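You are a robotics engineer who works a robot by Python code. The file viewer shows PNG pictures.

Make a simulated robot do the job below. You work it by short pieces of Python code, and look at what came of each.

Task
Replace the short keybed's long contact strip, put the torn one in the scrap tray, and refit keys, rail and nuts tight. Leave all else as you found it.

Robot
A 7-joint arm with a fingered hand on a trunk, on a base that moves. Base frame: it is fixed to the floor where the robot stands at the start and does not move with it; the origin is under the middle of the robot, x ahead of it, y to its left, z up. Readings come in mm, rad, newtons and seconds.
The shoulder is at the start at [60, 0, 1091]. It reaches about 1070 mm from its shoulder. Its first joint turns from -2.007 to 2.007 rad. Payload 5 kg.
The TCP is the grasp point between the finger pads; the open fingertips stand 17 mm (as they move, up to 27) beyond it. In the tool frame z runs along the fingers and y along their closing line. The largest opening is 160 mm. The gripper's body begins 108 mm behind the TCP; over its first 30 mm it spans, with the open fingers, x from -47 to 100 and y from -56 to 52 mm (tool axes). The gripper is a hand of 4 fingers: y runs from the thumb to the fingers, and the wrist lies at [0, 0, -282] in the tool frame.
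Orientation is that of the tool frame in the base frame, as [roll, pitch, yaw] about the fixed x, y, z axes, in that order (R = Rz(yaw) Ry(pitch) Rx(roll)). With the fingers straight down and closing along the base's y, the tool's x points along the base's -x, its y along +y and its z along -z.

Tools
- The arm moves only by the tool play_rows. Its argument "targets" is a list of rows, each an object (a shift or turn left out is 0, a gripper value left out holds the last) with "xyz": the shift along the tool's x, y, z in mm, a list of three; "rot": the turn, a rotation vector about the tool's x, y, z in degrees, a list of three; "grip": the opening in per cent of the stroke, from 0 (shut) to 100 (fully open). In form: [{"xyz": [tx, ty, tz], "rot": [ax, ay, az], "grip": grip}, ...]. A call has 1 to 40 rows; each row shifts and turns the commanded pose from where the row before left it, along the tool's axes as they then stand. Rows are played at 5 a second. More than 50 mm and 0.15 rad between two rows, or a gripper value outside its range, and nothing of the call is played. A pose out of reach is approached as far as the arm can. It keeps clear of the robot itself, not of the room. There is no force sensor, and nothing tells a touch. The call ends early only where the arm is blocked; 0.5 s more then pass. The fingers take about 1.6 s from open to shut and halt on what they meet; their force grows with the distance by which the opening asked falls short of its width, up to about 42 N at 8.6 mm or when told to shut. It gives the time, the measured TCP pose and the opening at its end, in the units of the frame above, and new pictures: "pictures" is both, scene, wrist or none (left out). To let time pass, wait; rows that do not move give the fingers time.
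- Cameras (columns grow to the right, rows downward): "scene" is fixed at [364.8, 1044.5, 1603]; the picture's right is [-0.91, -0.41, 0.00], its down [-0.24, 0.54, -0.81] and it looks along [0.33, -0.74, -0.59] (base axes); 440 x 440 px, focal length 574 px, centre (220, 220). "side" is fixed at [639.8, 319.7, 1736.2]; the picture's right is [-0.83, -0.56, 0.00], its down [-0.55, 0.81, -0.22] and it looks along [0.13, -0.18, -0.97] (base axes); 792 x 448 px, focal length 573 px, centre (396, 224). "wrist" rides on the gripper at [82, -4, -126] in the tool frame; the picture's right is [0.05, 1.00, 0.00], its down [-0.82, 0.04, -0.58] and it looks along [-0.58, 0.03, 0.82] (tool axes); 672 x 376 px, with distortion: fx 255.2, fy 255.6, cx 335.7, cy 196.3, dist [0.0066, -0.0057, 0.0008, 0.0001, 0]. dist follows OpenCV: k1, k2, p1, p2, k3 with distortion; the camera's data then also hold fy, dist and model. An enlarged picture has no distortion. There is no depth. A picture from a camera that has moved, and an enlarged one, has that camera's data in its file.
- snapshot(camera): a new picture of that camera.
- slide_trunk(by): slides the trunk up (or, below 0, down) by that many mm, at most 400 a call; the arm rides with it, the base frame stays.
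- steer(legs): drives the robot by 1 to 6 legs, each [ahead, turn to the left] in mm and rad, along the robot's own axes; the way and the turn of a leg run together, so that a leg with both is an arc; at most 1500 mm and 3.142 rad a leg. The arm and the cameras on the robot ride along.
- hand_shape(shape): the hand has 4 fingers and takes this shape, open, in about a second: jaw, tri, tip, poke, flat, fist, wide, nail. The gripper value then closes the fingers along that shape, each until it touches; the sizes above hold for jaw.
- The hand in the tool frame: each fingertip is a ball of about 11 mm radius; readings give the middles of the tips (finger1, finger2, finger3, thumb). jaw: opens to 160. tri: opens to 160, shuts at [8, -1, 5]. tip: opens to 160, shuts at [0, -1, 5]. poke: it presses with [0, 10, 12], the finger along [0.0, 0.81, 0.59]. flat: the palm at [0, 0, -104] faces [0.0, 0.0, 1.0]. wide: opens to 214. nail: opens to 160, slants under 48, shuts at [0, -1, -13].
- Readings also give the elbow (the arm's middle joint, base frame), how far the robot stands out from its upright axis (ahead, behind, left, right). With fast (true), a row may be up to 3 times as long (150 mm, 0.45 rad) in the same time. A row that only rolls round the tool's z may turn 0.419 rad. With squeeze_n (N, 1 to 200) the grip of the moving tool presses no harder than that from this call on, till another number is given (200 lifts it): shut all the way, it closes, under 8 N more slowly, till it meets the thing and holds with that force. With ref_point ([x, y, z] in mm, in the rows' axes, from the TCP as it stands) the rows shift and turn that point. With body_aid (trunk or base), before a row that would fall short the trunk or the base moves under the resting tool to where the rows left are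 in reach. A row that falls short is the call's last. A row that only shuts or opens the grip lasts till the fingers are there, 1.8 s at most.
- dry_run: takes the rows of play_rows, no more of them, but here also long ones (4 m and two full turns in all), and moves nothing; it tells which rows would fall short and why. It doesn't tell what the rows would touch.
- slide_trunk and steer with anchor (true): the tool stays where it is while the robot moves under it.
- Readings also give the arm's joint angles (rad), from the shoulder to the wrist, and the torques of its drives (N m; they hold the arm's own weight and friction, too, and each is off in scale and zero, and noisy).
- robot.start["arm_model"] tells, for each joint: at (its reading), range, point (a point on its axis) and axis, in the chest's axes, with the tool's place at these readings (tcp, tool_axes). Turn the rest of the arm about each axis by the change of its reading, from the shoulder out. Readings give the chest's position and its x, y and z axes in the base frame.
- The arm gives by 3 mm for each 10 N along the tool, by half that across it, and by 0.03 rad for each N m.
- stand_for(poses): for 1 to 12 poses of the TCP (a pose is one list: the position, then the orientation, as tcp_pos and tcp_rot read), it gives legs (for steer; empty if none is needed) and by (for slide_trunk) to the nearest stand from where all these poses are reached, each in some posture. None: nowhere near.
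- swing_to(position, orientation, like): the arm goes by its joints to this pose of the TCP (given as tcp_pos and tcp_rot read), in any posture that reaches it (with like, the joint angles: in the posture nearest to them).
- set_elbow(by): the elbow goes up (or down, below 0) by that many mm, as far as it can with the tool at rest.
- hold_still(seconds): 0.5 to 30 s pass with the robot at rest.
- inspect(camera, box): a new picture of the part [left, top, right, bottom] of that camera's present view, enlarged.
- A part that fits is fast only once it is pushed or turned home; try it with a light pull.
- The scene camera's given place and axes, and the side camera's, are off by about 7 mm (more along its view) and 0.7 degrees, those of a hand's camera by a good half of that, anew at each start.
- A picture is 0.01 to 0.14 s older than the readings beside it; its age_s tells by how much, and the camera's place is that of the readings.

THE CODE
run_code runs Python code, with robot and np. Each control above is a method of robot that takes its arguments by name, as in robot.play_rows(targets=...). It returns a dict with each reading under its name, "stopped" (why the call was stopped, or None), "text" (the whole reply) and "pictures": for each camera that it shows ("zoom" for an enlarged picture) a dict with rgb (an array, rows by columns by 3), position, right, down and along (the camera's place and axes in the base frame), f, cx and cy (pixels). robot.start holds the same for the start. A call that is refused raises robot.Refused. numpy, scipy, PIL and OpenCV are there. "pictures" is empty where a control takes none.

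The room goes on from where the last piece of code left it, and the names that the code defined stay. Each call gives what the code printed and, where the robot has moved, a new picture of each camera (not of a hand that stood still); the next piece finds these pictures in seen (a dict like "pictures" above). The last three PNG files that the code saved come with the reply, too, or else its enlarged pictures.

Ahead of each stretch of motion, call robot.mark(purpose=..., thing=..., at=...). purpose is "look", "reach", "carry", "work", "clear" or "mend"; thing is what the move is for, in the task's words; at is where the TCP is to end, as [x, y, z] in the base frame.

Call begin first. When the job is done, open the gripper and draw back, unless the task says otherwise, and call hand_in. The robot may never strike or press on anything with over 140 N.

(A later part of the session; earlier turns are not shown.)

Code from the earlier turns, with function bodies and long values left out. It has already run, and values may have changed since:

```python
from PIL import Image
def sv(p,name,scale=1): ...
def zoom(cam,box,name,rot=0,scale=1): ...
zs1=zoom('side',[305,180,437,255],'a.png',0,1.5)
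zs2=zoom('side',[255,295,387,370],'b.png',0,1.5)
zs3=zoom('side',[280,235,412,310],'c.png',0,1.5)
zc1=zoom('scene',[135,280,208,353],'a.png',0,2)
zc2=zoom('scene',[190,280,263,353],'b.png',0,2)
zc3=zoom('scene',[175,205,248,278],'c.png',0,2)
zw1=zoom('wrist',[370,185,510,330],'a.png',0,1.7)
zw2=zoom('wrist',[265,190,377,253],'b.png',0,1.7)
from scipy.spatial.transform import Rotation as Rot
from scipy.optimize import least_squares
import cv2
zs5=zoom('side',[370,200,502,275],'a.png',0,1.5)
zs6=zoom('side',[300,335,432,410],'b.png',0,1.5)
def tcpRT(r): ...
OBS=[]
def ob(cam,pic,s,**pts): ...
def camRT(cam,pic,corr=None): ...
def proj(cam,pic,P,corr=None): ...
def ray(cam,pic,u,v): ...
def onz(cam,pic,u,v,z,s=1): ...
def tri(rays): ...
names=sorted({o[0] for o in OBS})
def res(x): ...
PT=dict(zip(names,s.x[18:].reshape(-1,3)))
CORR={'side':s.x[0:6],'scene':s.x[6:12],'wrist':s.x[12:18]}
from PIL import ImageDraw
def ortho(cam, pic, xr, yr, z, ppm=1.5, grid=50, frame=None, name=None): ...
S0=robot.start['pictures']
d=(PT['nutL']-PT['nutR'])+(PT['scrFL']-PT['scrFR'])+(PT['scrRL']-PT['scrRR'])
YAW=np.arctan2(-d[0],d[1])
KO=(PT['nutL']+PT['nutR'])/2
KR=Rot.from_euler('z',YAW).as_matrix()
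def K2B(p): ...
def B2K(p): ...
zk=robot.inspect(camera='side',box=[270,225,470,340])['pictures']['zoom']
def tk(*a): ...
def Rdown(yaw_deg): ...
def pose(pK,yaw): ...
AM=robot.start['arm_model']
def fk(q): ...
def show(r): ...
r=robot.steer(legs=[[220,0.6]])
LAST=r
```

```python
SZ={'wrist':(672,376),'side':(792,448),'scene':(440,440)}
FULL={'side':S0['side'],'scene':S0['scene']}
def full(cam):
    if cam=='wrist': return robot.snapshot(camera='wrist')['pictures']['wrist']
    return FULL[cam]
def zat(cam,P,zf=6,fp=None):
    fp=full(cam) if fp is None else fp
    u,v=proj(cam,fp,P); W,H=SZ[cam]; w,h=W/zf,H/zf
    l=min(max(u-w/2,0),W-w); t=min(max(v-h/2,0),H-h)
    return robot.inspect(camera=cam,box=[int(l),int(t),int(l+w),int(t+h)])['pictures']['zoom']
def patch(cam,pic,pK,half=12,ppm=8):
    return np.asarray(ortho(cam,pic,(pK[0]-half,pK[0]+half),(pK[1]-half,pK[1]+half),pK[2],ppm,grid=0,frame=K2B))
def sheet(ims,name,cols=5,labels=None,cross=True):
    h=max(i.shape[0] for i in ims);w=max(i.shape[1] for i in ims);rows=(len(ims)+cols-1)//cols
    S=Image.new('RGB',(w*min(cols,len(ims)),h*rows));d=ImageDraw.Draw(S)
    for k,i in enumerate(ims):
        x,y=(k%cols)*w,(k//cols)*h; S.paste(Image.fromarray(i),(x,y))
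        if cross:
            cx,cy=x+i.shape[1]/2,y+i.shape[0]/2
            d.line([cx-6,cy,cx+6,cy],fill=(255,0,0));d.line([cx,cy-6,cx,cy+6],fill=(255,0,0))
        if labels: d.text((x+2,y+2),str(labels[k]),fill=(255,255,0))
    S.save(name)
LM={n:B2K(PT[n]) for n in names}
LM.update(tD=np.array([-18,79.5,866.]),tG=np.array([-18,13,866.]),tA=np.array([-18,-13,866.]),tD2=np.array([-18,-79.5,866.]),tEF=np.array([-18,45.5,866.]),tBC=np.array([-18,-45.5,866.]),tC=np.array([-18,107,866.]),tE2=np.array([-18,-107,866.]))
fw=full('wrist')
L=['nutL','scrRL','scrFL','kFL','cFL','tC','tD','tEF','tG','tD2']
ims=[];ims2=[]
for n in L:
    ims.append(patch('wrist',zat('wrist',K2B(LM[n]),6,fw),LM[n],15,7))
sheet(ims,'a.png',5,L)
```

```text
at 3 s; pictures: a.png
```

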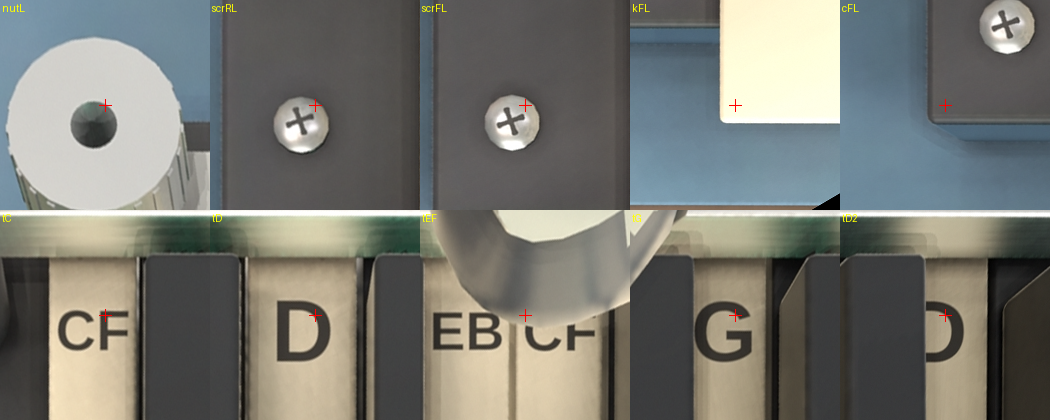

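```python
PPM=10
TEM={}
def mk(n,pic,half,pK=None):
    if pK is not None: LM[n]=np.array(pK,float)
    TEM[n]=(cv2.cvtColor(patch('side',pic,LM[n],half,PPM),cv2.COLOR_RGB2GRAY).astype(np.float32),half)
    return (n,'side',pic,*proj('side',pic,K2B(LM[n])))
OBS=[o for o in OBS if not(o[1]=='side' and o[0] in('nutL','nutR','scrRR','scrRL','scrFR','scrFL','kFL','kFR'))]
for n,pic,u,v,h in [('nutL',zs2,311,481.5,6),('nutR',zs1,630,130,6),('scrRR',zs1,920.5,324,2.6),('scrRL',zs6,234,294.5,2.6),('scrFR',zs5,688.5,323.5,2.6),('scrFL',zs6,600,496,2.6),('kFL',zs6,810,484,3),('kFR',zs5,802,478,3)]:
    OBS.append(mk(n,pic,h,B2K(onz('side',pic,u,v,LM[n][2],1.5))))
for n in ('tEF','tBC'): LM.pop(n,None)
for n,pic,v in [('tC',zs2,107),('tD',zs2,79.5),('tE',zs2,52),('tF',zs3,39),('tG',zs3,13),('tA',zs3,-13),('tB',zs3,-39),('tC2',zs3,-52),('tD2',zs1,-79.5),('tE2',zs1,-107)]:
    OBS.append(mk(n,pic,5,[-18,v,866.]))
for n,pic,v in [('g1',zs6,90.8),('g2',zs6,68.1),('g9',zs5,-90.8)]:
    OBS.append(mk(n,pic,3.5,[-154,v,866.]))
sheet([np.stack([TEM[n][0].astype(np.uint8)]*3,-1) for n in TEM],'a.png',8,list(TEM))
def match(cam,pic,n,sr=5):
    T,h=TEM[n]; I=cv2.cvtColor(patch(cam,pic,LM[n],h+sr,PPM),cv2.COLOR_RGB2GRAY).astype(np.float32)
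    M=cv2.matchTemplate(cv2.GaussianBlur(I,(0,0),1.2),cv2.GaussianBlur(T,(0,0),1.2),cv2.TM_CCOEFF_NORMED); i,j=np.unravel_index(M.argmax(),M.shape)
    if not(0<i<M.shape[0]-1 and 0<j<M.shape[1]-1): return 0,None
    di=.5*(M[i-1,j]-M[i+1,j])/(M[i-1,j]-2*M[i,j]+M[i+1,j]); dj=.5*(M[i,j-1]-M[i,j+1])/(M[i,j-1]-2*M[i,j]+M[i,j+1])
    return M[i,j],np.array([-(i+di-(M.shape[0]-1)/2)/PPM,-(j+dj-(M.shape[1]-1)/2)/PPM,0])
VIEWS=[]
def measure(L=None,cam='wrist',thr=.82,sr=5,add=True,verbose=True):
    fw=full(cam); out=[]
    R,t=camRT(cam,fw)
    for n in (L or list(TEM)):
        P=K2B(LM[n]); u,v=proj(cam,fw,P); W,H=SZ[cam]
        if ((P-t)@R)[2]<30 or not(8<u<W-8 and 8<v<H-8): continue
        dist=np.linalg.norm(P-t)
        z=zat(cam,P,6 if (dist>150 or cam!='wrist') else 4,fw); sc,d=match(cam,z,n,sr)
        if sc>thr:
            o=(n,cam,z,*proj(cam,z,K2B(LM[n]+d))); out.append(o)
            if verbose: print(n,'%.2f'%sc,d[:2],end='; ')
    if verbose: print()
    if add:
        for o in out: o[2]['view']=len(VIEWS)+1
        VIEWS.append(fw); OBS.extend(out)
    return out
for z in (zw1,zw2): z['view']=0
o=measure()
```

```text
nutL 0.84 [-2.78  1.58]; scrRL 0.85 [-2.19  1.78]; scrFL 0.91 [-2.26  1.91]; kFL 1.00 [-2.41  1.98]; tC 0.99 [-2.38  1.73]; tD 0.99 [-2.42  1.74]; tE 0.90 [-2.44  1.75]; tG 0.93 [-2.54  1.69]; tA 0.86 [-2.53  1.69]; tC2 0.99 [-2.55  1.57]; g1 0.98 [-2.53  2.25]; g2 0.96 [-2.59  2.16];
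at 3 s; pictures: a.png
```

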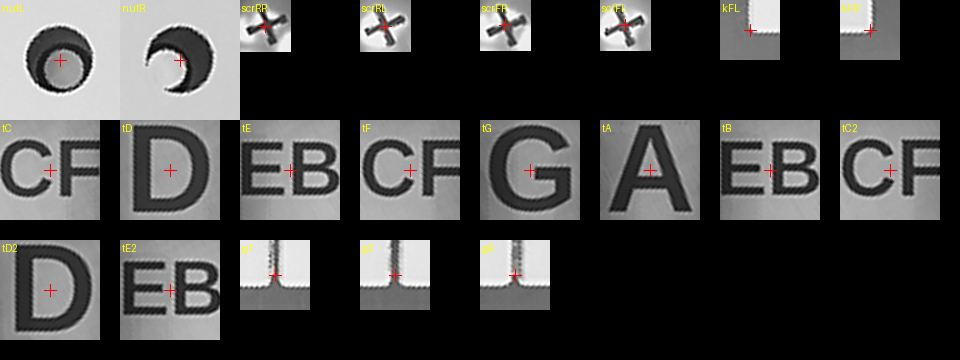

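```python
yy,xx=np.mgrid[0:120,0:120]; disc=(255-200*np.clip(3.35*PPM+.5-np.hypot(xx-59.5,yy-59.5),0,1)).astype(np.float32)
TEM['nutL']=(disc,6);TEM['nutR']=(disc,6)
OBS=[o for o in OBS if not(o[0]=='nutL' and o[2].get('view')==1)]
VP={}
def BA(verbose=True):
    global CORR,VP
    nm=sorted({o[0] for o in OBS}); vs=sorted({o[2]['view'] for o in OBS if o[1]=='wrist'})
    ni={n:i for i,n in enumerate(nm)}; vi={v:i for i,v in enumerate(vs)}
    Rn=[];tn=[];f=[];c=[];uv=[];ci=[];pi=[];wi=[];sg=[]
    for n,cam,p,u,v in OBS:
        R,t=camRT(cam,p,np.zeros(6));Rn.append(R);tn.append(t);uv.append([(u-p['cx'])/p['f'],(v-p['cy'])/p['f']])
        ci.append(['side','scene','wrist'].index(cam));pi.append(ni[n]);wi.append(vi[p['view']] if cam=='wrist' else len(vs))
        dist=np.linalg.norm(K2B(LM[n])-t); sg.append(np.hypot(0.12/dist,0.25/p['f']) if n in TEM and cam!='scene' and p.get('view',1)!=0 else np.hypot(.2/dist,0.6/p['f']))
    Rn,tn,uv,ci,pi,wi,sg=map(np.array,(Rn,tn,uv,ci,pi,wi,sg))
    tcps=np.array([tn[k]+Rn[k]@TCP_in_cam for k in range(len(OBS))])
    def res(x):
        C=x[:18].reshape(3,6); V=np.vstack([x[18:18+6*len(vs)].reshape(-1,6),np.zeros(6)]); P=x[18+6*len(vs):].reshape(-1,3)
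        X=K2B(P)[pi]
        X=Rot.from_rotvec(-V[wi,3:]).apply(X-tcps-V[wi,:3])+tcps
        q=np.einsum('nij,ni->nj',Rn,X-tn)-C[ci,:3]; q=Rot.from_rotvec(-C[ci,3:]).apply(q)
        e=((q[:,:2]/q[:,2:]-uv)/sg[:,None]).ravel(); e=e/(1+(e/2.5)**2)**.25
        r=[e]
        for k,s in enumerate((1,1,.55)): r+=[C[k,:3]/(np.array([4,4,6])*s),C[k,3:]/(0.007*s)]
        for v in vs: r+=[V[vi[v],:3]/(np.array([1.5,1.5,.7]) if v==0 else .4),V[vi[v],3:]/(.003 if v==0 else .0015)]
        for g,sd in ((['nutL','nutR'],.1),(['scrRR','scrRL','scrFR','scrFL'],.1),(['cRR','cRL','cFR','cFL'],.1),(['d1','d4','d7'],.1),([n for n in nm if n[0] in 'tgk'],.3)):
            g=[n for n in g if n in ni]; zz=P[[ni[n] for n in g],2]; r.append((zz-zz.mean())/sd)
        return np.concatenate(r)
    x0=np.concatenate([CORR['side'],CORR['scene'],CORR['wrist']]+[VP.get(v,np.zeros(6)) for v in vs]+[LM[n] for n in nm])
    s=least_squares(res,x0,x_scale='jac',max_nfev=40)
    CORR={'side':s.x[0:6],'scene':s.x[6:12],'wrist':s.x[12:18]}
    VP={v:s.x[18+6*i:24+6*i] for v,i in vi.items()}
    for n,p in zip(nm,s.x[18+6*len(vs):].reshape(-1,3)): LM[n]=p
    if verbose:
        print('cost',s.cost,'n',len(OBS)); print(s.x[:18].reshape(3,6)*[1,1,1,57.3,57.3,57.3])
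        for v in vs: print('view',v,VP[v]*[1,1,1,57.3,57.3,57.3])
        print({n:LM[n].round(2).tolist() for n in ('nutL','nutR','scrFL','scrFR','tD','tD2','tG','kFL','cFL') })
R0,p0=tcpRT(robot.start); Rc,tc=camRT('wrist',S0['wrist'],np.zeros(6)); TCP_in_cam=Rc.T@(p0-tc)
BA()
# commanded-pose tracking and row building
CMD={}
def sync(r):
    R,p=tcpRT(r); CMD['R']=R; CMD['p']=p
def build(wps,fast=False,step=45,ang=None):
    # wps: (pK, yaw or R, grip_mm or None, n rows or None)
    R,p=CMD['R'].copy(),CMD['p'].copy(); g=CMD['g']; rows=[]
    ang=ang or (24 if fast else 8.4)
    for w in wps:
        pk,o,gm,n=(list(w)+[None,None])[:4]
        p1=p.copy() if pk is None else K2B(pk); R1=R.copy() if o is None else (Rdown(o) if np.isscalar(o) else o)
        rv=Rot.from_matrix(R.T@R1).as_rotvec(); g1=g if gm is None else gm
        n=max(n or 1,int(np.ceil(np.linalg.norm(p1-p)/step)),int(np.ceil(np.degrees(np.linalg.norm(rv))/ang)))
        dp=(p1-p)/n
        for i in range(n):
            rows.append({'xyz':[float(a) for a in R.T@dp],'rot':[float(a) for a in np.degrees(rv/n)],'grip':float(np.clip((g+(g1-g)*(i+1)/n)/1.6,0,100))})
            R=R@Rot.from_rotvec(rv/n).as_matrix(); p=p+dp
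        g=g1
    return rows,R,p,g
def go(wps,fast=False,step=45,ang=None,**kw):
    global LAST
    rows,R,p,g=build(wps,fast,step,ang)
    if fast: kw['fast']=True
    r=robot.play_rows(targets=rows,**kw); LAST=r
    CMD.update(R=R,p=p,g=g); show(r)
    Rm,pm=tcpRT(r); print('  rows',len(rows),'err K',(pm-p)@KR,'rot',np.degrees(Rot.from_matrix(KR.T@Rm@R.T@KR).as_rotvec()))
    if r['stopped']: print(r['text'])
    return r
sync(LAST); CMD['g']=160
robot.mark(purpose='reach',thing='left nut',at=[772,401,890])
r=go([([-50,135,938],-105,100,6)],fast=True)
o=measure(); BA()
```

```text
cost 13.30419942441357 n 63
[[ 0.83  1.03  4.78 -0.05 -0.07 -0.05]
 [ 0.04  1.8  -2.69  0.51 -0.13  0.23]
 [-2.09 -0.04 -2.61  0.16  0.3   0.03]]
view 0 [-1.21  0.25  0.13  0.08  0.07  0.01]
view 1 [ 0.1  -0.04 -0.01  0.02  0.02  0.02]
{'nutL': [-3.01, 130.79, 887.06], 'nutR': [-2.72, -129.79, 887.07], 'scrFL': [-128.27, 132.48, 846.33], 'scrFR': [-127.98, -132.01, 846.33], 'tD': [-20.93, 80.03, 865.35], 'tD2': [-20.79, -79.05, 865.33], 'tG': [-20.88, 13.48, 865.32], 'kFL': [-157.96, 113.45, 865.13], 'cFL': [-141.77, 143.48, 844.17]}
t 4.8 K [-50.31 134.93 938.1 ] rpy [  -0.26    0.06 -105.14] w 97.9 stop None
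  q [-0.22  0.49 -0.3   1.72 -0.13  1.13  0.28] tq [  0.56 -35.41  -3.79 -10.61  -0.05   0.02  -0.25] tips [[30.1, 120.6, -11.1], [-0.4, 54.5, 7.0], [-29.9, 120.4, -11.3], [-0.6, -62.8, 5.5]]
  rows 6 err K [-0.31 -0.07  0.1 ] rot [ 0.12  0.24 -0.14]
nutL 0.97 [ 2.88 -1.79]; nutR 0.99 [ 2.99 -4.23]; tC 0.99 [ 2.67 -2.33]; tD 0.87 [ 2.71 -2.63]; tF 0.99 [ 2.66 -2.99]; tC2 0.97 [ 2.65 -4.05]; g2 0.98 [ 1.69 -2.74]; g9 0.96 [ 1.42 -4.88]; 
cost 18.22012748141097 n 71
[[ 0.33 -0.42  4.64 -0.03 -0.03 -0.02]
 [-1.31  1.19 -2.34  0.51 -0.08  0.23]
 [-3.64  0.01 -1.86  0.28  0.28  0.06]]
view 0 [-0.71  0.12  0.45  0.09 -0.02  0.02]
view 1 [ 0.09 -0.04  0.4   0.   -0.01  0.01]
view 2 [-0.05  0.02 -0.52  0.06 -0.04  0.01]
{'nutL': [-1.84, 129.41, 886.09], 'nutR': [-1.72, -131.64, 886.09], 'scrFL': [-127.35, 131.12, 845.54], 'scrFR': [-127.25, -133.77, 845.54], 'tD': [-19.96, 78.51, 864.86], 'tD2': [-19.9, -80.73, 864.85], 'tG': [-19.94, 11.91, 864.84], 'kFL': [-157.1, 112.09, 864.58], 'cFL': [-140.87, 142.15, 843.33]}
at 5 s; pictures: scene, wrist, side, 083_zoom.png, 084_zoom.png, 085_zoom.png
```

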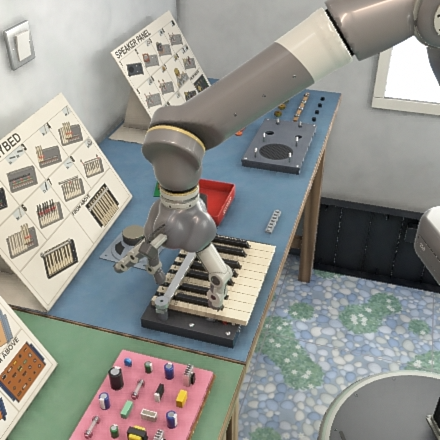

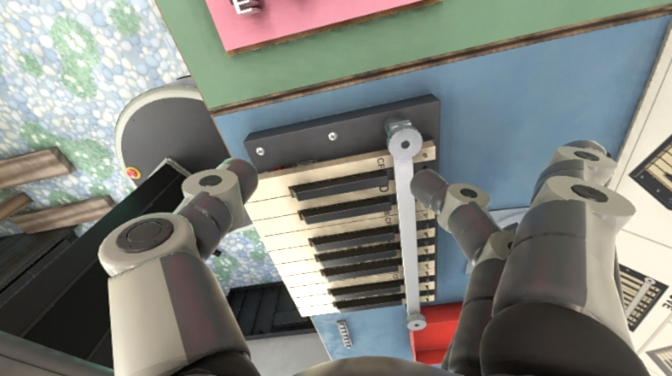

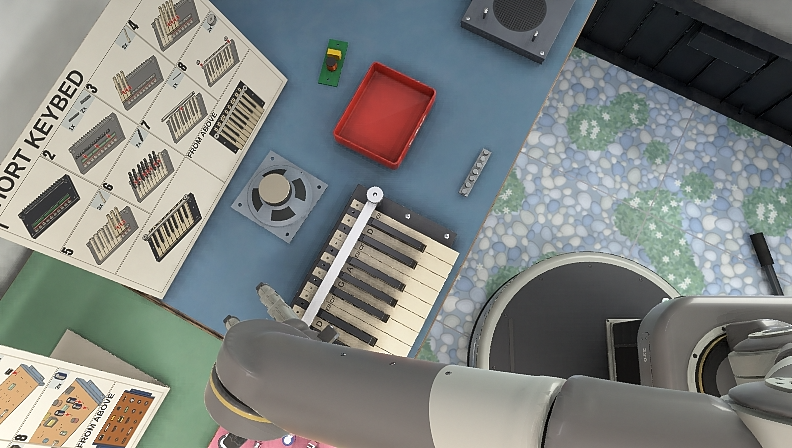

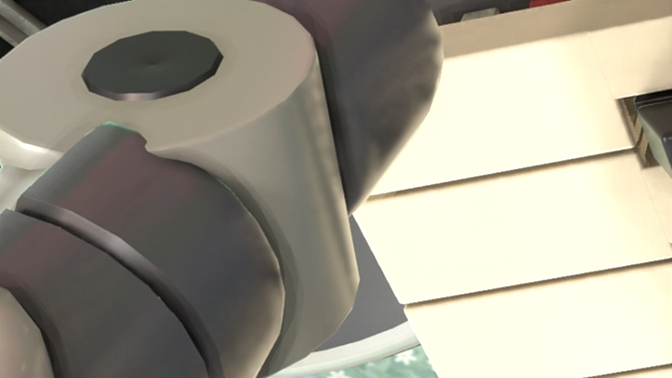

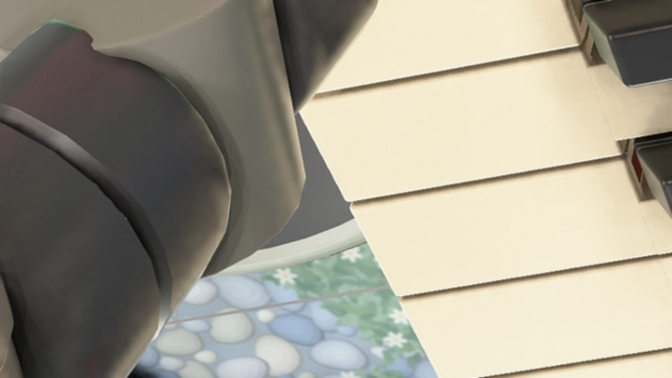

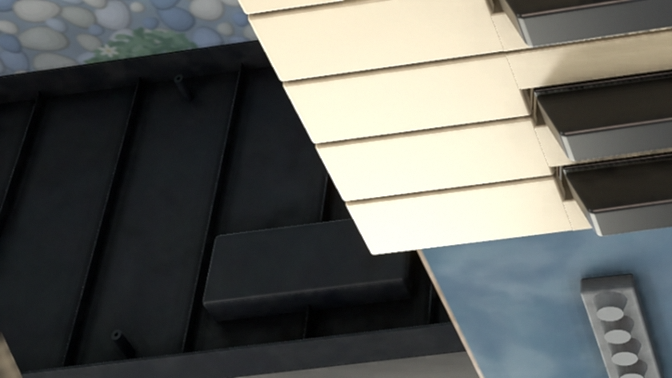

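```python
r=go([([-25,132,930],-178,70,3),([-1.8,129.4,915],-250,40,4)],fast=True,ang=25)
o=measure(); BA()
R,p=tcpRT(r)
z=zat('scene',p+[0,0,5],5); sv(z,'a.png',2)
z=zat('wrist',p,3); sv(z,'b.png',1.7)
z=zat('side',p,3); sv(z,'c.png',1.2)
```

```text
t 7.4 K [ -2.1  127.83 915.4 ] rpy [  0.15  -0.23 110.19] w 38.8 stop None
  q [-0.54  0.8  -0.91  1.58  0.31  1.31  2.37] tq [  0.35 -36.75  -8.26  -9.3   -0.11   0.33  -0.31] tips [[29.9, 125.3, -15.3], [0.3, 29.6, -11.1], [-31.0, 124.4, -15.0], [-0.7, -33.2, -13.8]]
  rows 7 err K [-0.3  -1.57  0.4 ] rot [0.16 0.22 0.19]
nutL 0.94 [1.47 1.71]; tC 0.98 [1.61 1.78]; tD 0.99 [1.62 1.83]; tE 0.98 [1.62 1.84]; tF 0.99 [1.65 1.9 ]; g1 0.83 [2.88 1.66]; g2 0.83 [3.1  1.88]; 
cost 27.086543458204545 n 78
[[ 0.73 -1.16  3.   -0.07 -0.09 -0.07]
 [-0.83  1.72 -5.61  0.49 -0.13  0.2 ]
 [-3.48 -0.87 -1.78  0.27  0.41  0.07]]
view 0 [-0.28 -1.18  0.3   0.02  0.    0.  ]
view 1 [ 0.73  0.29  0.42 -0.02 -0.06  0.01]
view 2 [-0.39  0.41 -0.8   0.08 -0.   -0.01]
view 3 [-0.32 -0.64  0.29 -0.06  0.11  0.04]
{'nutL': [-1.31, 130.14, 884.81], 'nutR': [-0.98, -131.86, 884.79], 'scrFL': [-127.3, 131.74, 844.1], 'scrFR': [-126.93, -134.08, 844.1], 'tD': [-19.43, 79.02, 863.44], 'tD2': [-19.24, -80.81, 863.33], 'tG': [-19.36, 12.15, 863.35], 'kFL': [-157.14, 112.59, 863.09], 'cFL': [-140.86, 142.79, 841.85]}
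at 7 s; pictures: scene, wrist, side, a.png, b.png, c.png
```

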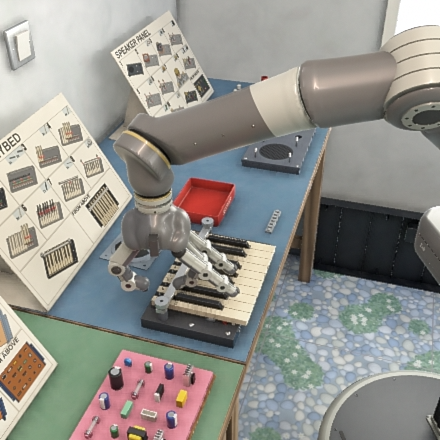

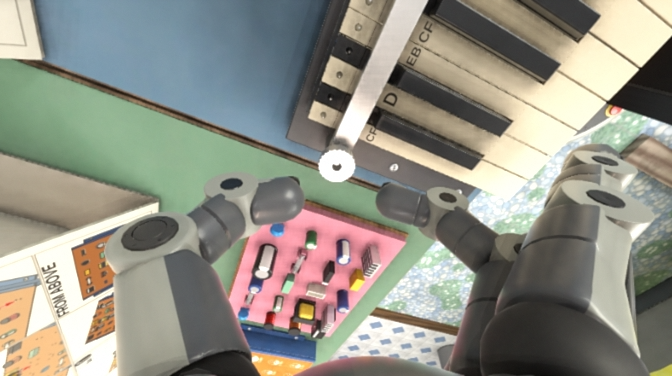

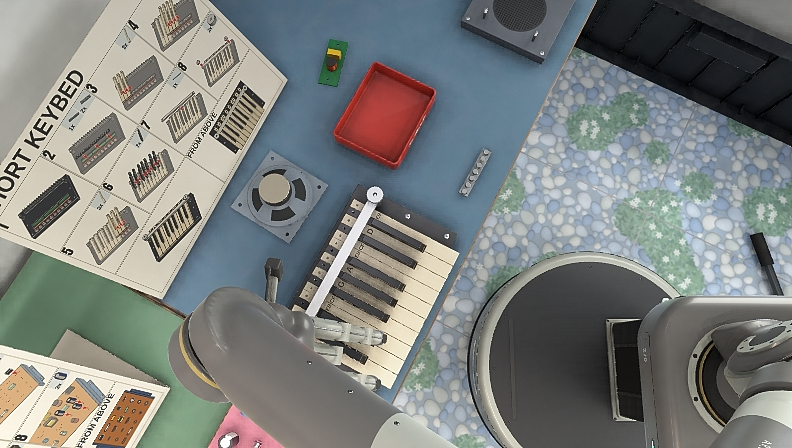

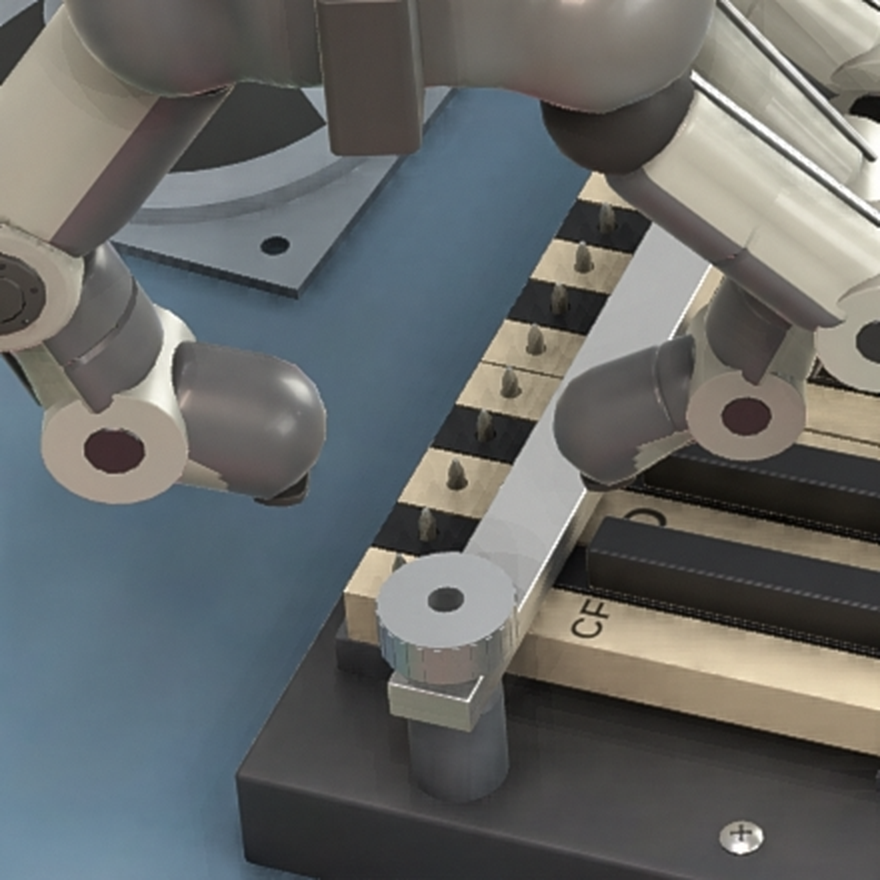

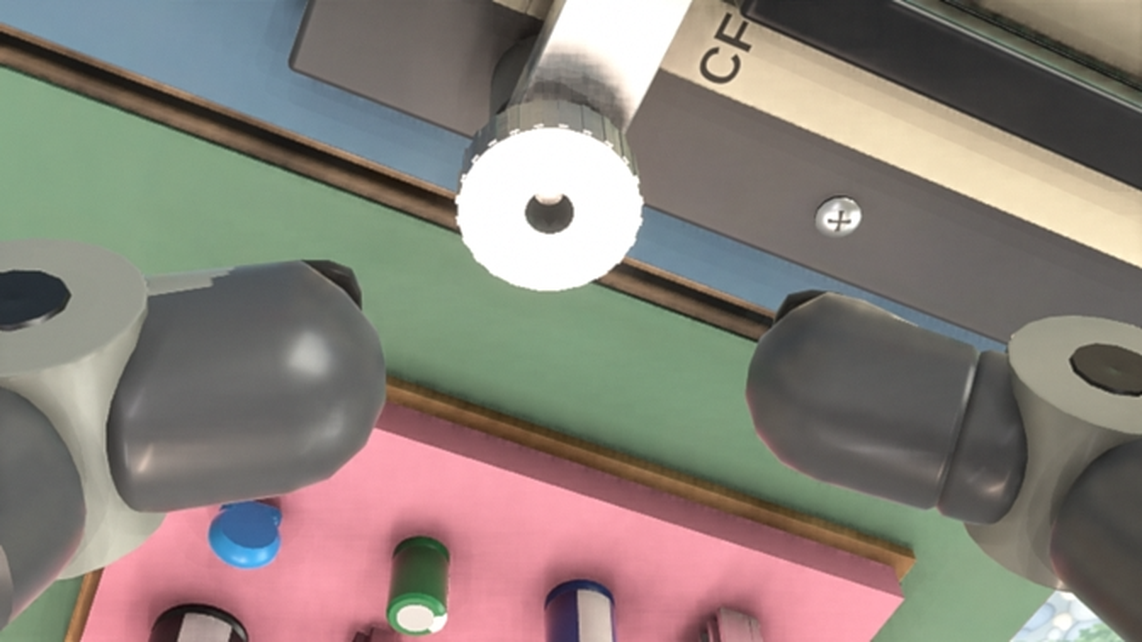

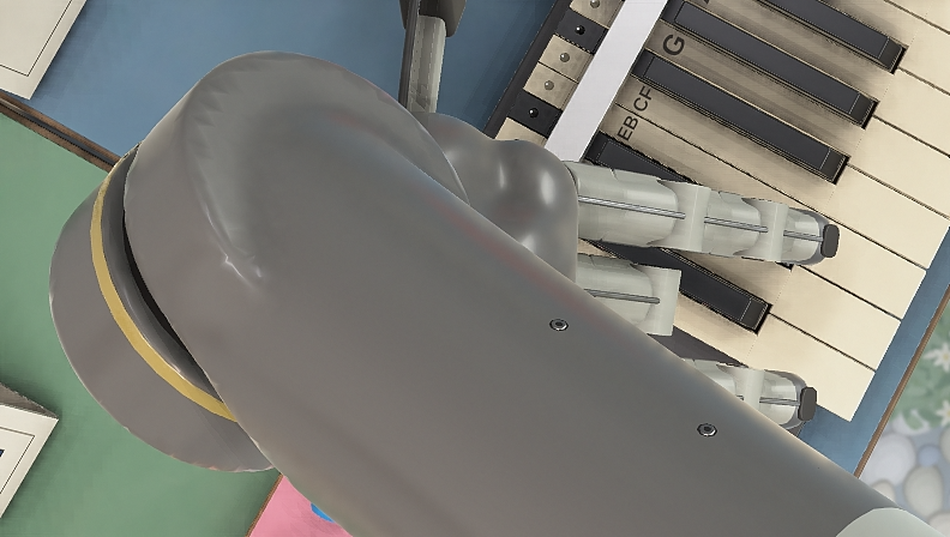

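```python
def tipsB(r):
    R,p=tcpRT(r); return np.array(r['fingertips'])@R.T+p
def overlay(cam,pic,r,name,s=2,extra=None,rad=(11,11,11,12)):
    im=Image.fromarray(np.asarray(pic['rgb']).astype(np.uint8)); im=im.resize((int(im.width*s),int(im.height*s)),Image.LANCZOS); d=ImageDraw.Draw(im)
    R,t=camRT(cam,pic)
    if r is not None:
      for P,a in zip(tipsB(r),rad):
        n=(P-t)/np.linalg.norm(P-t); e1=np.cross(n,[0.3,0.1,1]);e1/=np.linalg.norm(e1);e2=np.cross(n,e1)
        for th in np.linspace(0,2*np.pi,36,endpoint=False):
            u,v=proj(cam,pic,P+a*(np.cos(th)*e1+np.sin(th)*e2))*s; d.ellipse([u-1,v-1,u+1,v+1],fill=(0,255,0))
    for P in (extra if extra is not None else []):
        u,v=proj(cam,pic,K2B(P))*s; d.ellipse([u-1.5,v-1.5,u+1.5,v+1.5],fill=(255,0,0))
    im.save(name)
R,p=tcpRT(LAST)
zn1=zat('scene',p+[0,0,5],6); overlay('scene',zn1,LAST,'a.png',2.4,[LM['nutL']])
zn2=zat('wrist',p,3); overlay('wrist',zn2,LAST,'b.png',1.7,[LM['nutL']])
rn=LAST
```

```text
at 7 s; pictures: a.png, b.png
```

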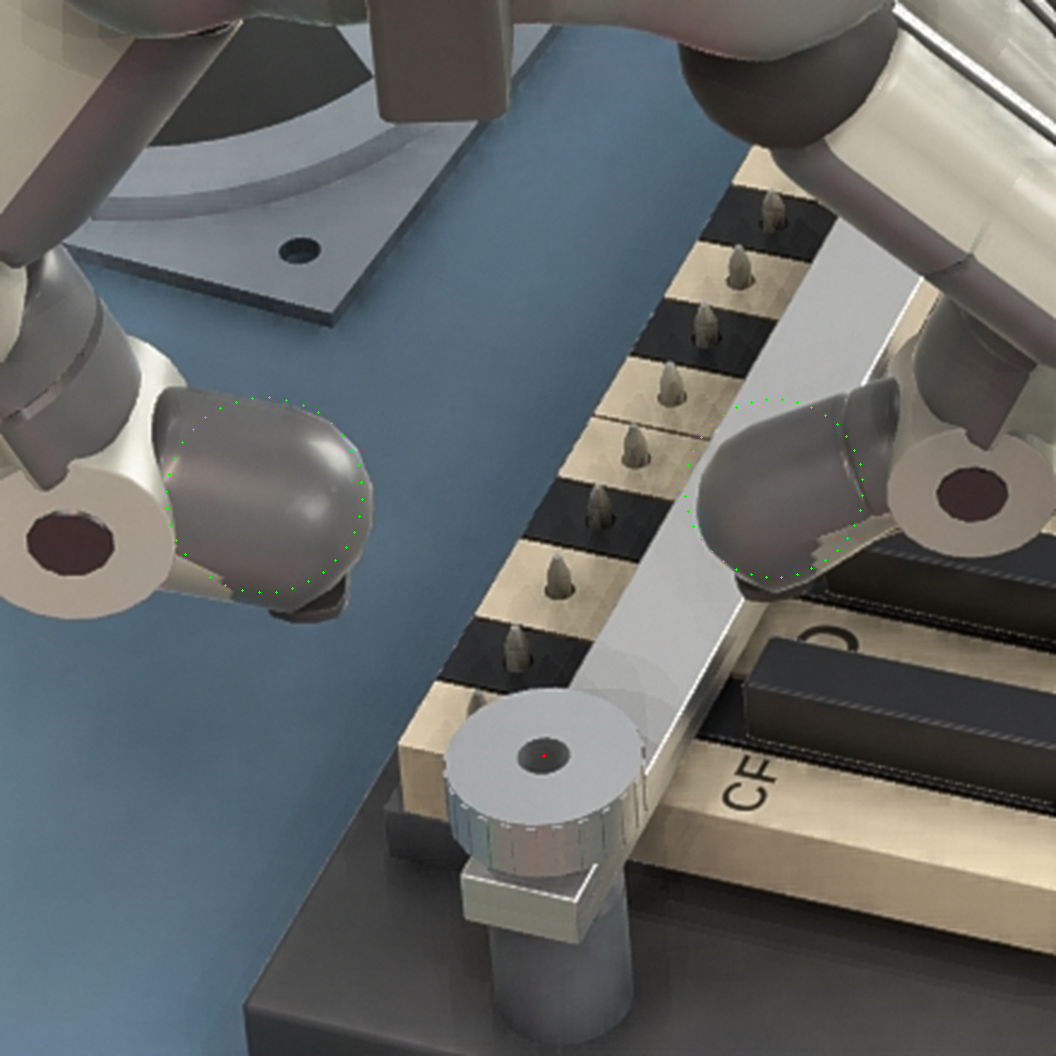

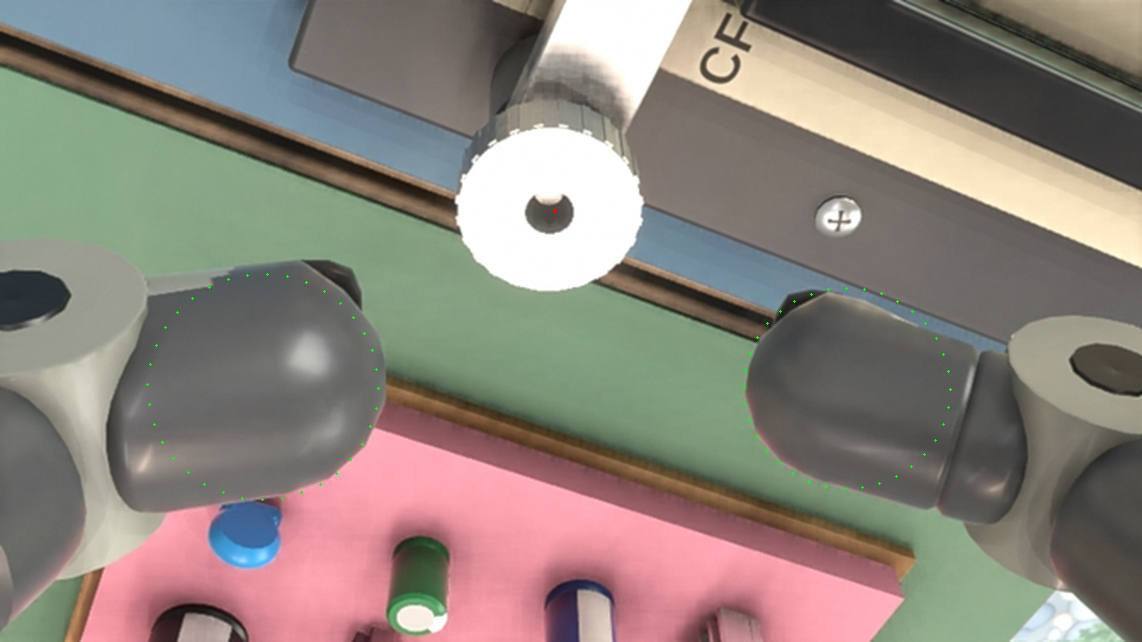

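```python
robot.mark(purpose='reach',thing='left nut',at=[772,400,889])
r=robot.hand_shape(shape='tip'); show(r); CMD['g']=160
def off(yaw,x=0,y=0,z=0):  # tool-frame vector in K axes
    R=Rdown(yaw) if np.isscalar(yaw) else yaw
    return KR.T@R@np.array([x,y,z],float)
nL=np.array([-1.3,130.3,0])
r=go([(nL+off(-270,y=1)+[0,0,912],-262,60,5),(nL+off(-270,y=1)+[0,0,903],-270,38,2),(nL+off(-270,y=1)+[0,0,891],-270,38,2)])
o=measure(); BA()
R,p=tcpRT(r)
z=zat('scene',p+[0,0,-8],6); overlay('scene',z,r,'a.png',2.4,[LM['nutL']])
z=zat('wrist',p+[0,0,-6],3); overlay('wrist',z,r,'b.png',1.7,[LM['nutL']]); print(r['elbow'])
```

```text
t 8.3 K [ -2.18 128.04 915.3 ] rpy [  0.15  -0.23 110.19] w 159.9 stop None
  q [-0.54  0.8  -0.91  1.58  0.31  1.31  2.37] tq [  0.52 -35.97  -8.53  -8.84  -0.15   0.33  -0.24] tips [[30.5, 122.5, -14.2], [0.3, 89.7, 6.8], [-30.0, 123.6, -13.8], [-0.3, -89.9, 4.6]]
t 10.6 K [ -1.93 129.32 891.  ] rpy [-0.21  0.06 90.19] w 42.6 stop None
  q [-0.59  0.88 -0.98  1.6   0.43  1.31  2.65] tq [  0.39 -37.04  -8.92  -8.09  -0.08   0.1   -0.24] tips [[30.0, 121.9, -12.1], [0.4, 29.7, 5.9], [-30.4, 121.9, -11.8], [0.6, -36.4, 5.1]]
  rows 9 err K [ 0.37 -0.98 -0.  ] rot [-0.06 -0.21  0.19]
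nutL 0.99 [0.13 1.58]; tC 0.89 [0.04 1.45]; tD 0.98 [-0.01  1.18]; tE 0.97 [-0.04  0.93]; 
cost 31.303196848664932 n 82
[[ 0.7  -0.94  2.92 -0.06 -0.1  -0.1 ]
 [-0.54  1.54 -5.52  0.5  -0.15  0.19]
 [-3.39 -1.03 -1.97  0.22  0.41  0.03]]
view 0 [ 0.12 -0.92  0.39  0.03  0.01 -0.  ]
view 1 [ 0.85  0.47  0.59 -0.01 -0.08  0.01]
view 2 [-0.46  0.43 -0.7   0.09 -0.01 -0.03]
view 3 [-0.36 -0.27  0.57 -0.05  0.11  0.03]
view 4 [-0.04 -0.59 -0.58  0.   -0.01  0.02]
{'nutL': [-1.33, 130.38, 885.28], 'nutR': [-0.87, -131.5, 885.26], 'scrFL': [-127.24, 131.89, 844.56], 'scrFR': [-126.74, -133.79, 844.56], 'tD': [-19.41, 79.27, 863.91], 'tD2': [-19.13, -80.49, 863.81], 'tG': [-19.3, 12.43, 863.82], 'kFL': [-157.07, 112.73, 863.56], 'cFL': [-140.81, 142.94, 842.34]}
[407.4, 369.7, 1322.8]
at 11 s; pictures: scene, wrist, side, a.png, b.png
```

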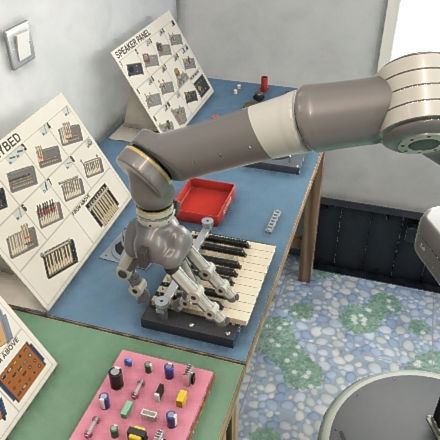

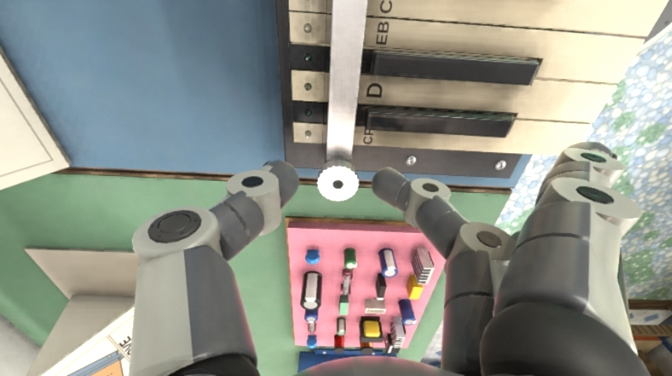

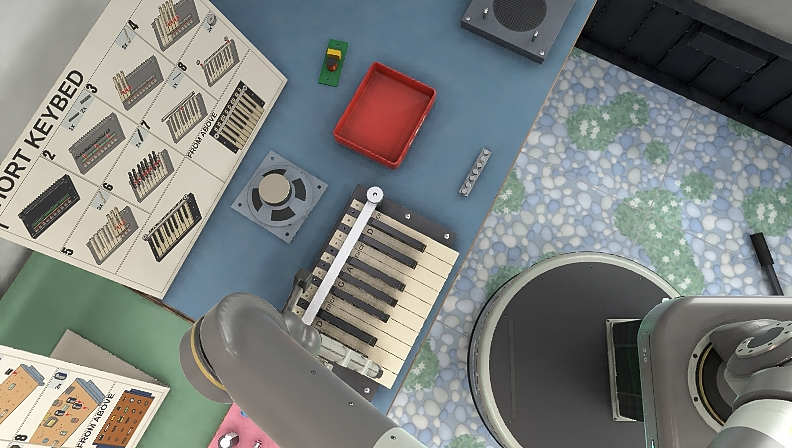

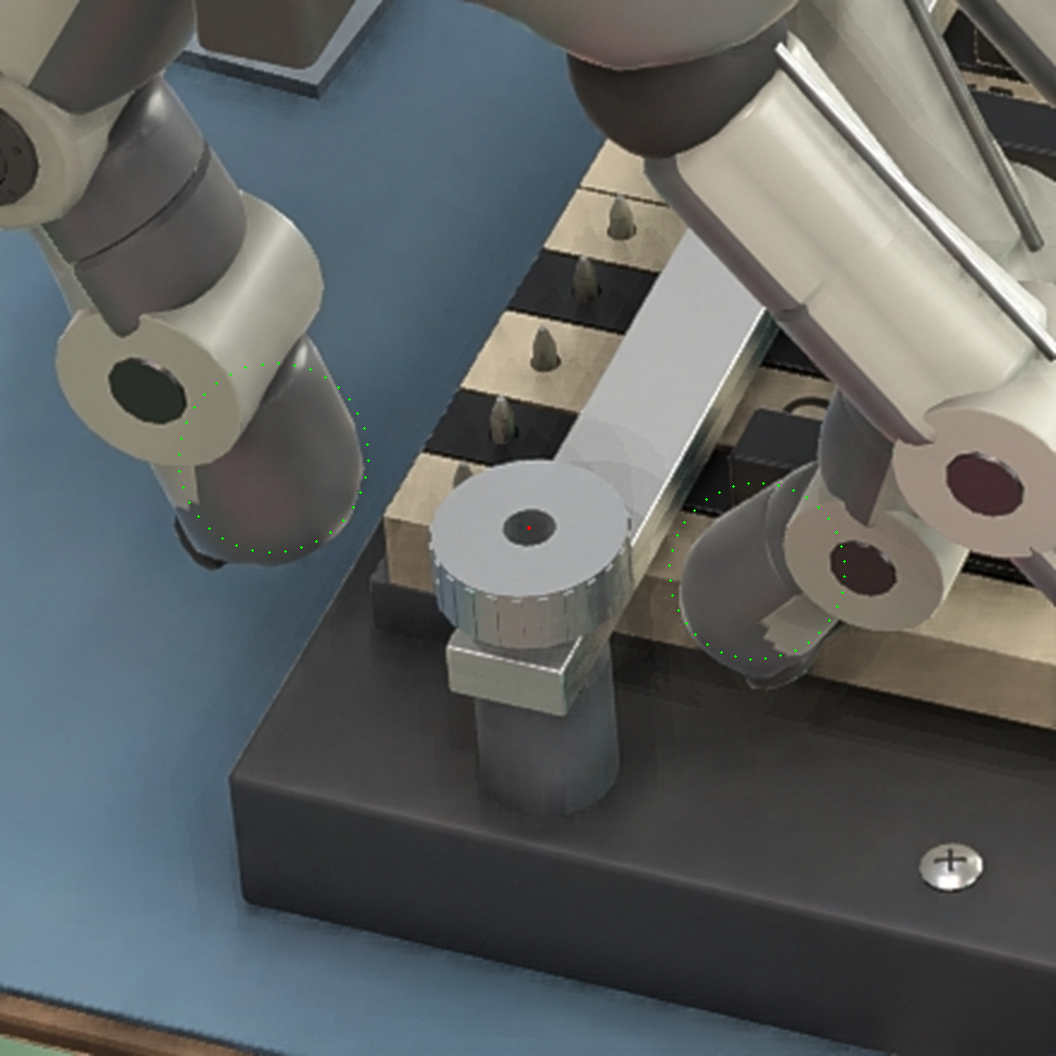

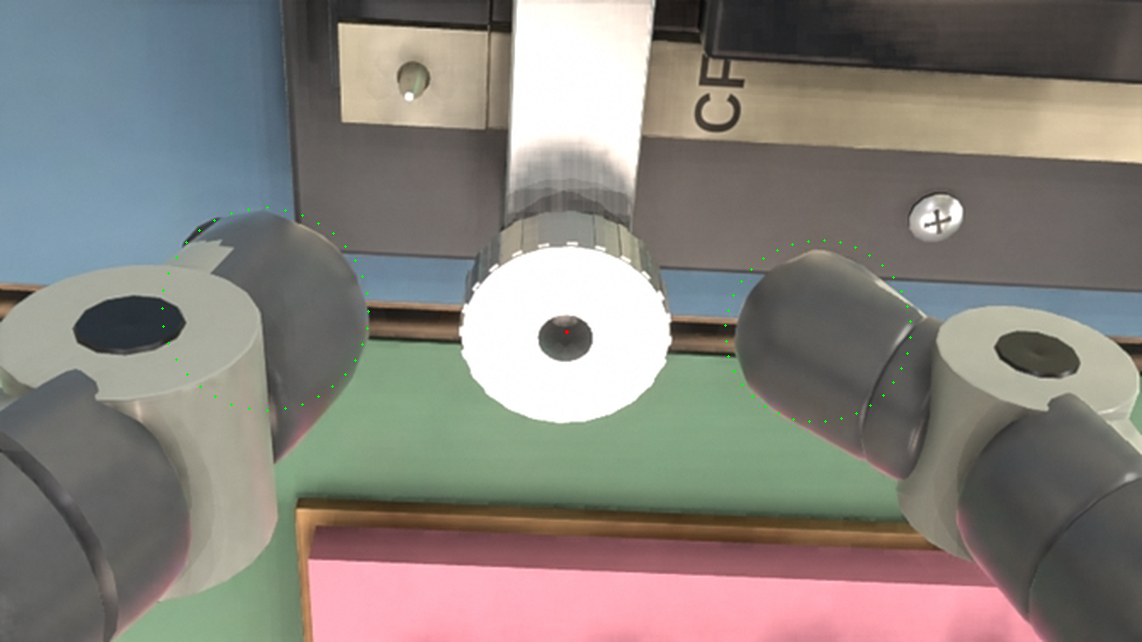

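```python
def inTool(r,PB):
    R,p=tcpRT(r); return (np.asarray(PB)-p)@R
zz=o[0][2]; P=onz('wrist',zz,o[0][3],o[0][4],886.3); print(o[0][0],B2K(P),inTool(r,P))
def cur(): return B2K(CMD['p'])
q=inTool(r,P)
dv=off(-270,x=q[0]-0.2,y=q[1]+1.8)+[0,0,-1]; print(dv)
robot.mark(purpose='work',thing='left nut',at=[772,400,890])
r=go([(cur()+dv,None,33,1),(None,None,0,1)])
R,p=tcpRT(r)
def look(r,P=None,zw=3,zs=6,extra=None,side=False):
    R,p=tcpRT(r); P=p+[0,0,-6] if P is None else K2B(P)
    a=zat('scene',P,zs); overlay('scene',a,r,'a.png',2.2,extra)
    b=zat('wrist',P,zw); overlay('wrist',b,r,'b.png',1.7,extra)
    c=None
    if side: c=zat('side',P,side); overlay('side',c,r,'c.png',1.4,extra)
    return a,b,c
a,b,c=look(r,extra=[LM['nutL']])
```

```text
nutL [ -1.2  130.72 886.3 ] [-1.41 -0.72  4.7 ]
[-1.08  1.61 -1.  ]
t 12.4 K [ -4.2  135.01 888.9 ] rpy [-0.09 -0.17 90.31] w 19.2 stop None
  q [-0.59  0.88 -0.98  1.6   0.43  1.3   2.65] tq [  4.39 -34.99 -11.81  -5.8   -1.58  -0.24  -0.25] tips [[30.3, 112.0, -4.1], [0.5, 15.4, 4.9], [-29.9, 113.0, -4.6], [0.0, -21.7, 3.2]]
  rows 2 err K [-0.83  3.1  -1.1 ] rot [ 0.17 -0.09  0.31]
at 12 s; pictures: scene, wrist, side, a.png, b.png
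```

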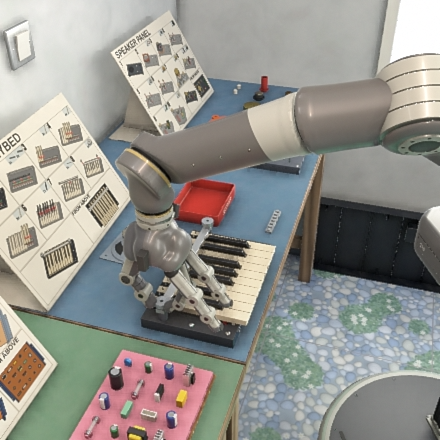

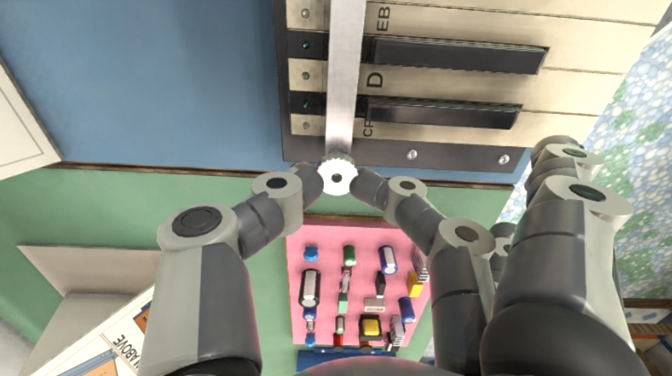

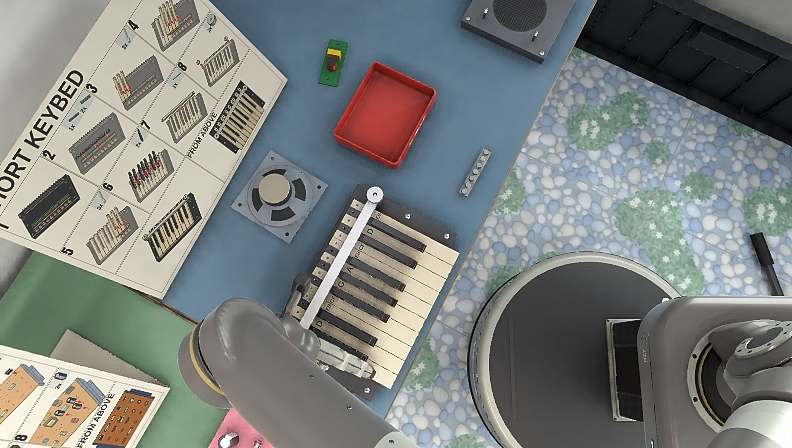

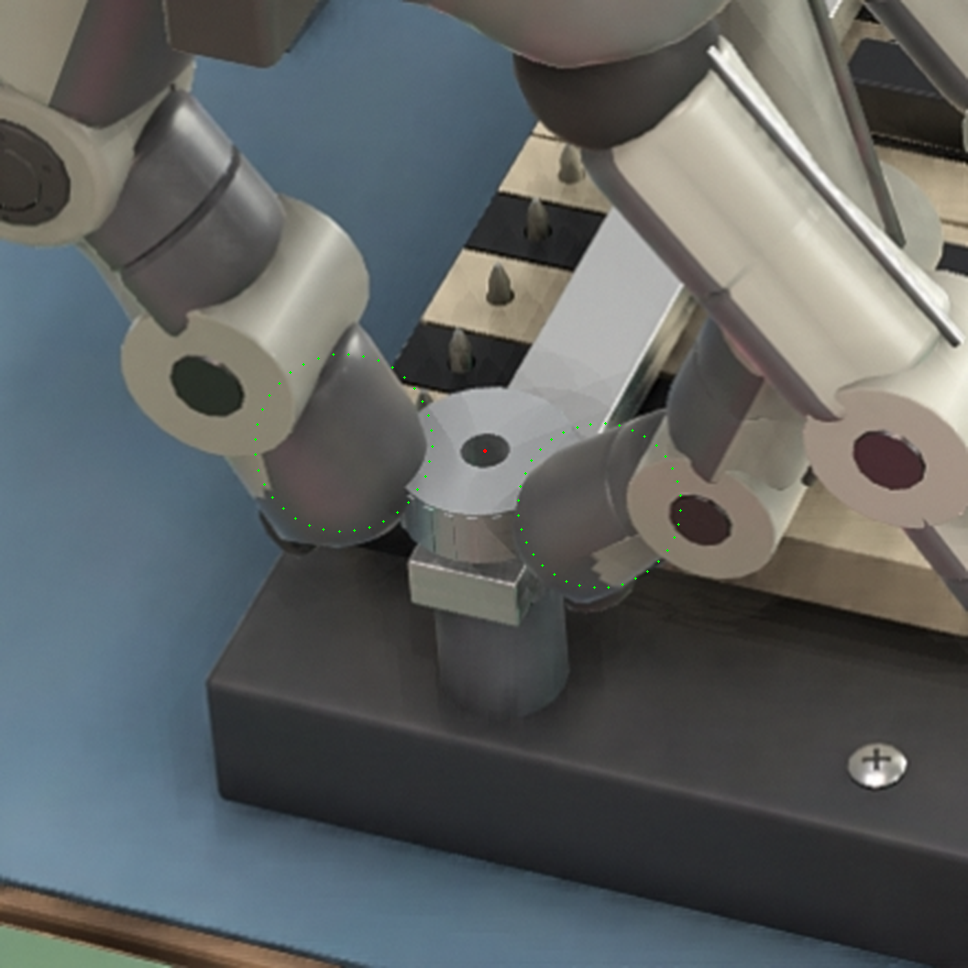

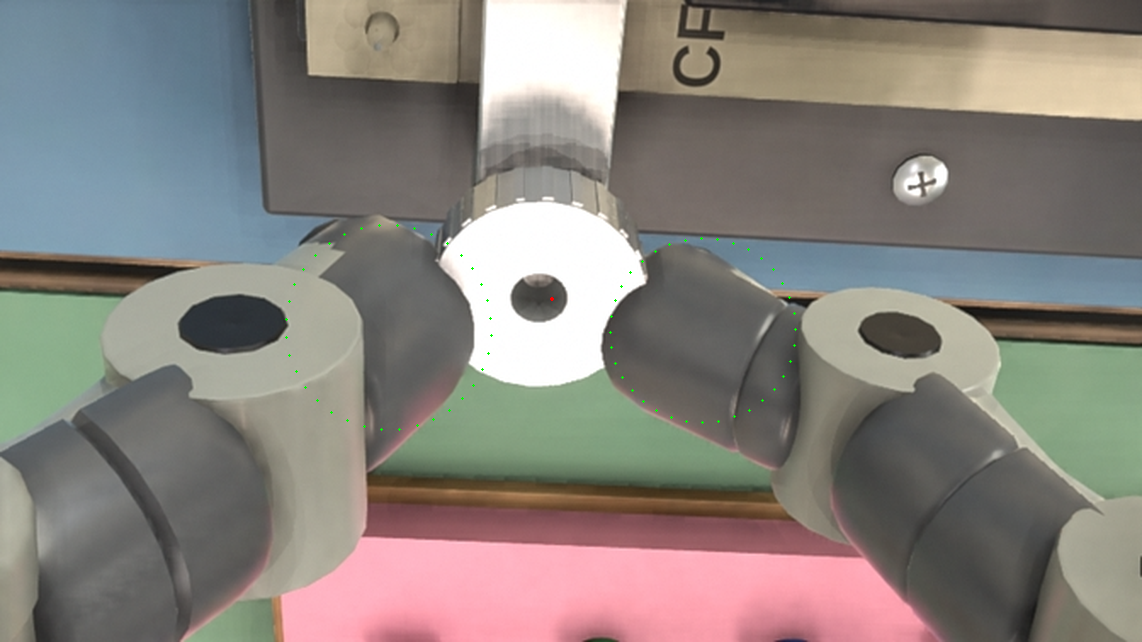

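```python
s=robot.snapshot(camera='wrist'); print(s.keys()); print(s['text'])
Rc0,tc0=camRT('wrist',S0['wrist'],np.zeros(6))
R0,p0=tcpRT(robot.start)
MR=R0.T@Rc0; Mt=R0.T@(tc0-p0); print(MR,Mt)
def picTCP(pic):
    Rc,tc=camRT('wrist',pic,np.zeros(6)); R=Rc@MR.T; return R,tc-R@Mt
for v in VIEWS+[b,s['pictures']['wrist']]:
    R,p=picTCP(v); print(B2K(p),Rot.from_matrix(KR.T@R@np.diag([-1.,1,-1])).as_euler('xyz',degrees=True),v['age_s'])
o=measure(add=False)
```

```text
dict_keys(['stopped', 'text', 'taken', 'pictures'])
taken
[[ 0.05 -0.82 -0.58]
 [ 1.    0.04  0.03]
 [ 0.   -0.58  0.82]] [  83.     -2.78 -125.9 ]
[-97.78 137.8  941.12] [-0.01  0.06 27.45] 0.033
[-53.01 134.68 939.39] [  -0.33   -0.   -105.23] 0.018
[ -0.54 130.59 914.89] [  0.17  -0.12 110.14] 0.043
[ -0.58 131.59 892.08] [-0.19 -0.06 90.12] 0.019
[ -0.35 137.26 888.52] [-0.07 -0.22 90.4 ] 0.041
[ -0.35 137.26 888.52] [-0.07 -0.22 90.4 ] 0.041
nutL 0.99 [ 1.51 -0.06]; tC 0.94 [1.6  0.16]; tD 0.99 [1.62 0.22]; tE 0.97 [1.64 0.3 ];
at 12 s; pictures: 137_zoom.png, 138_zoom.png, 139_zoom.png
```

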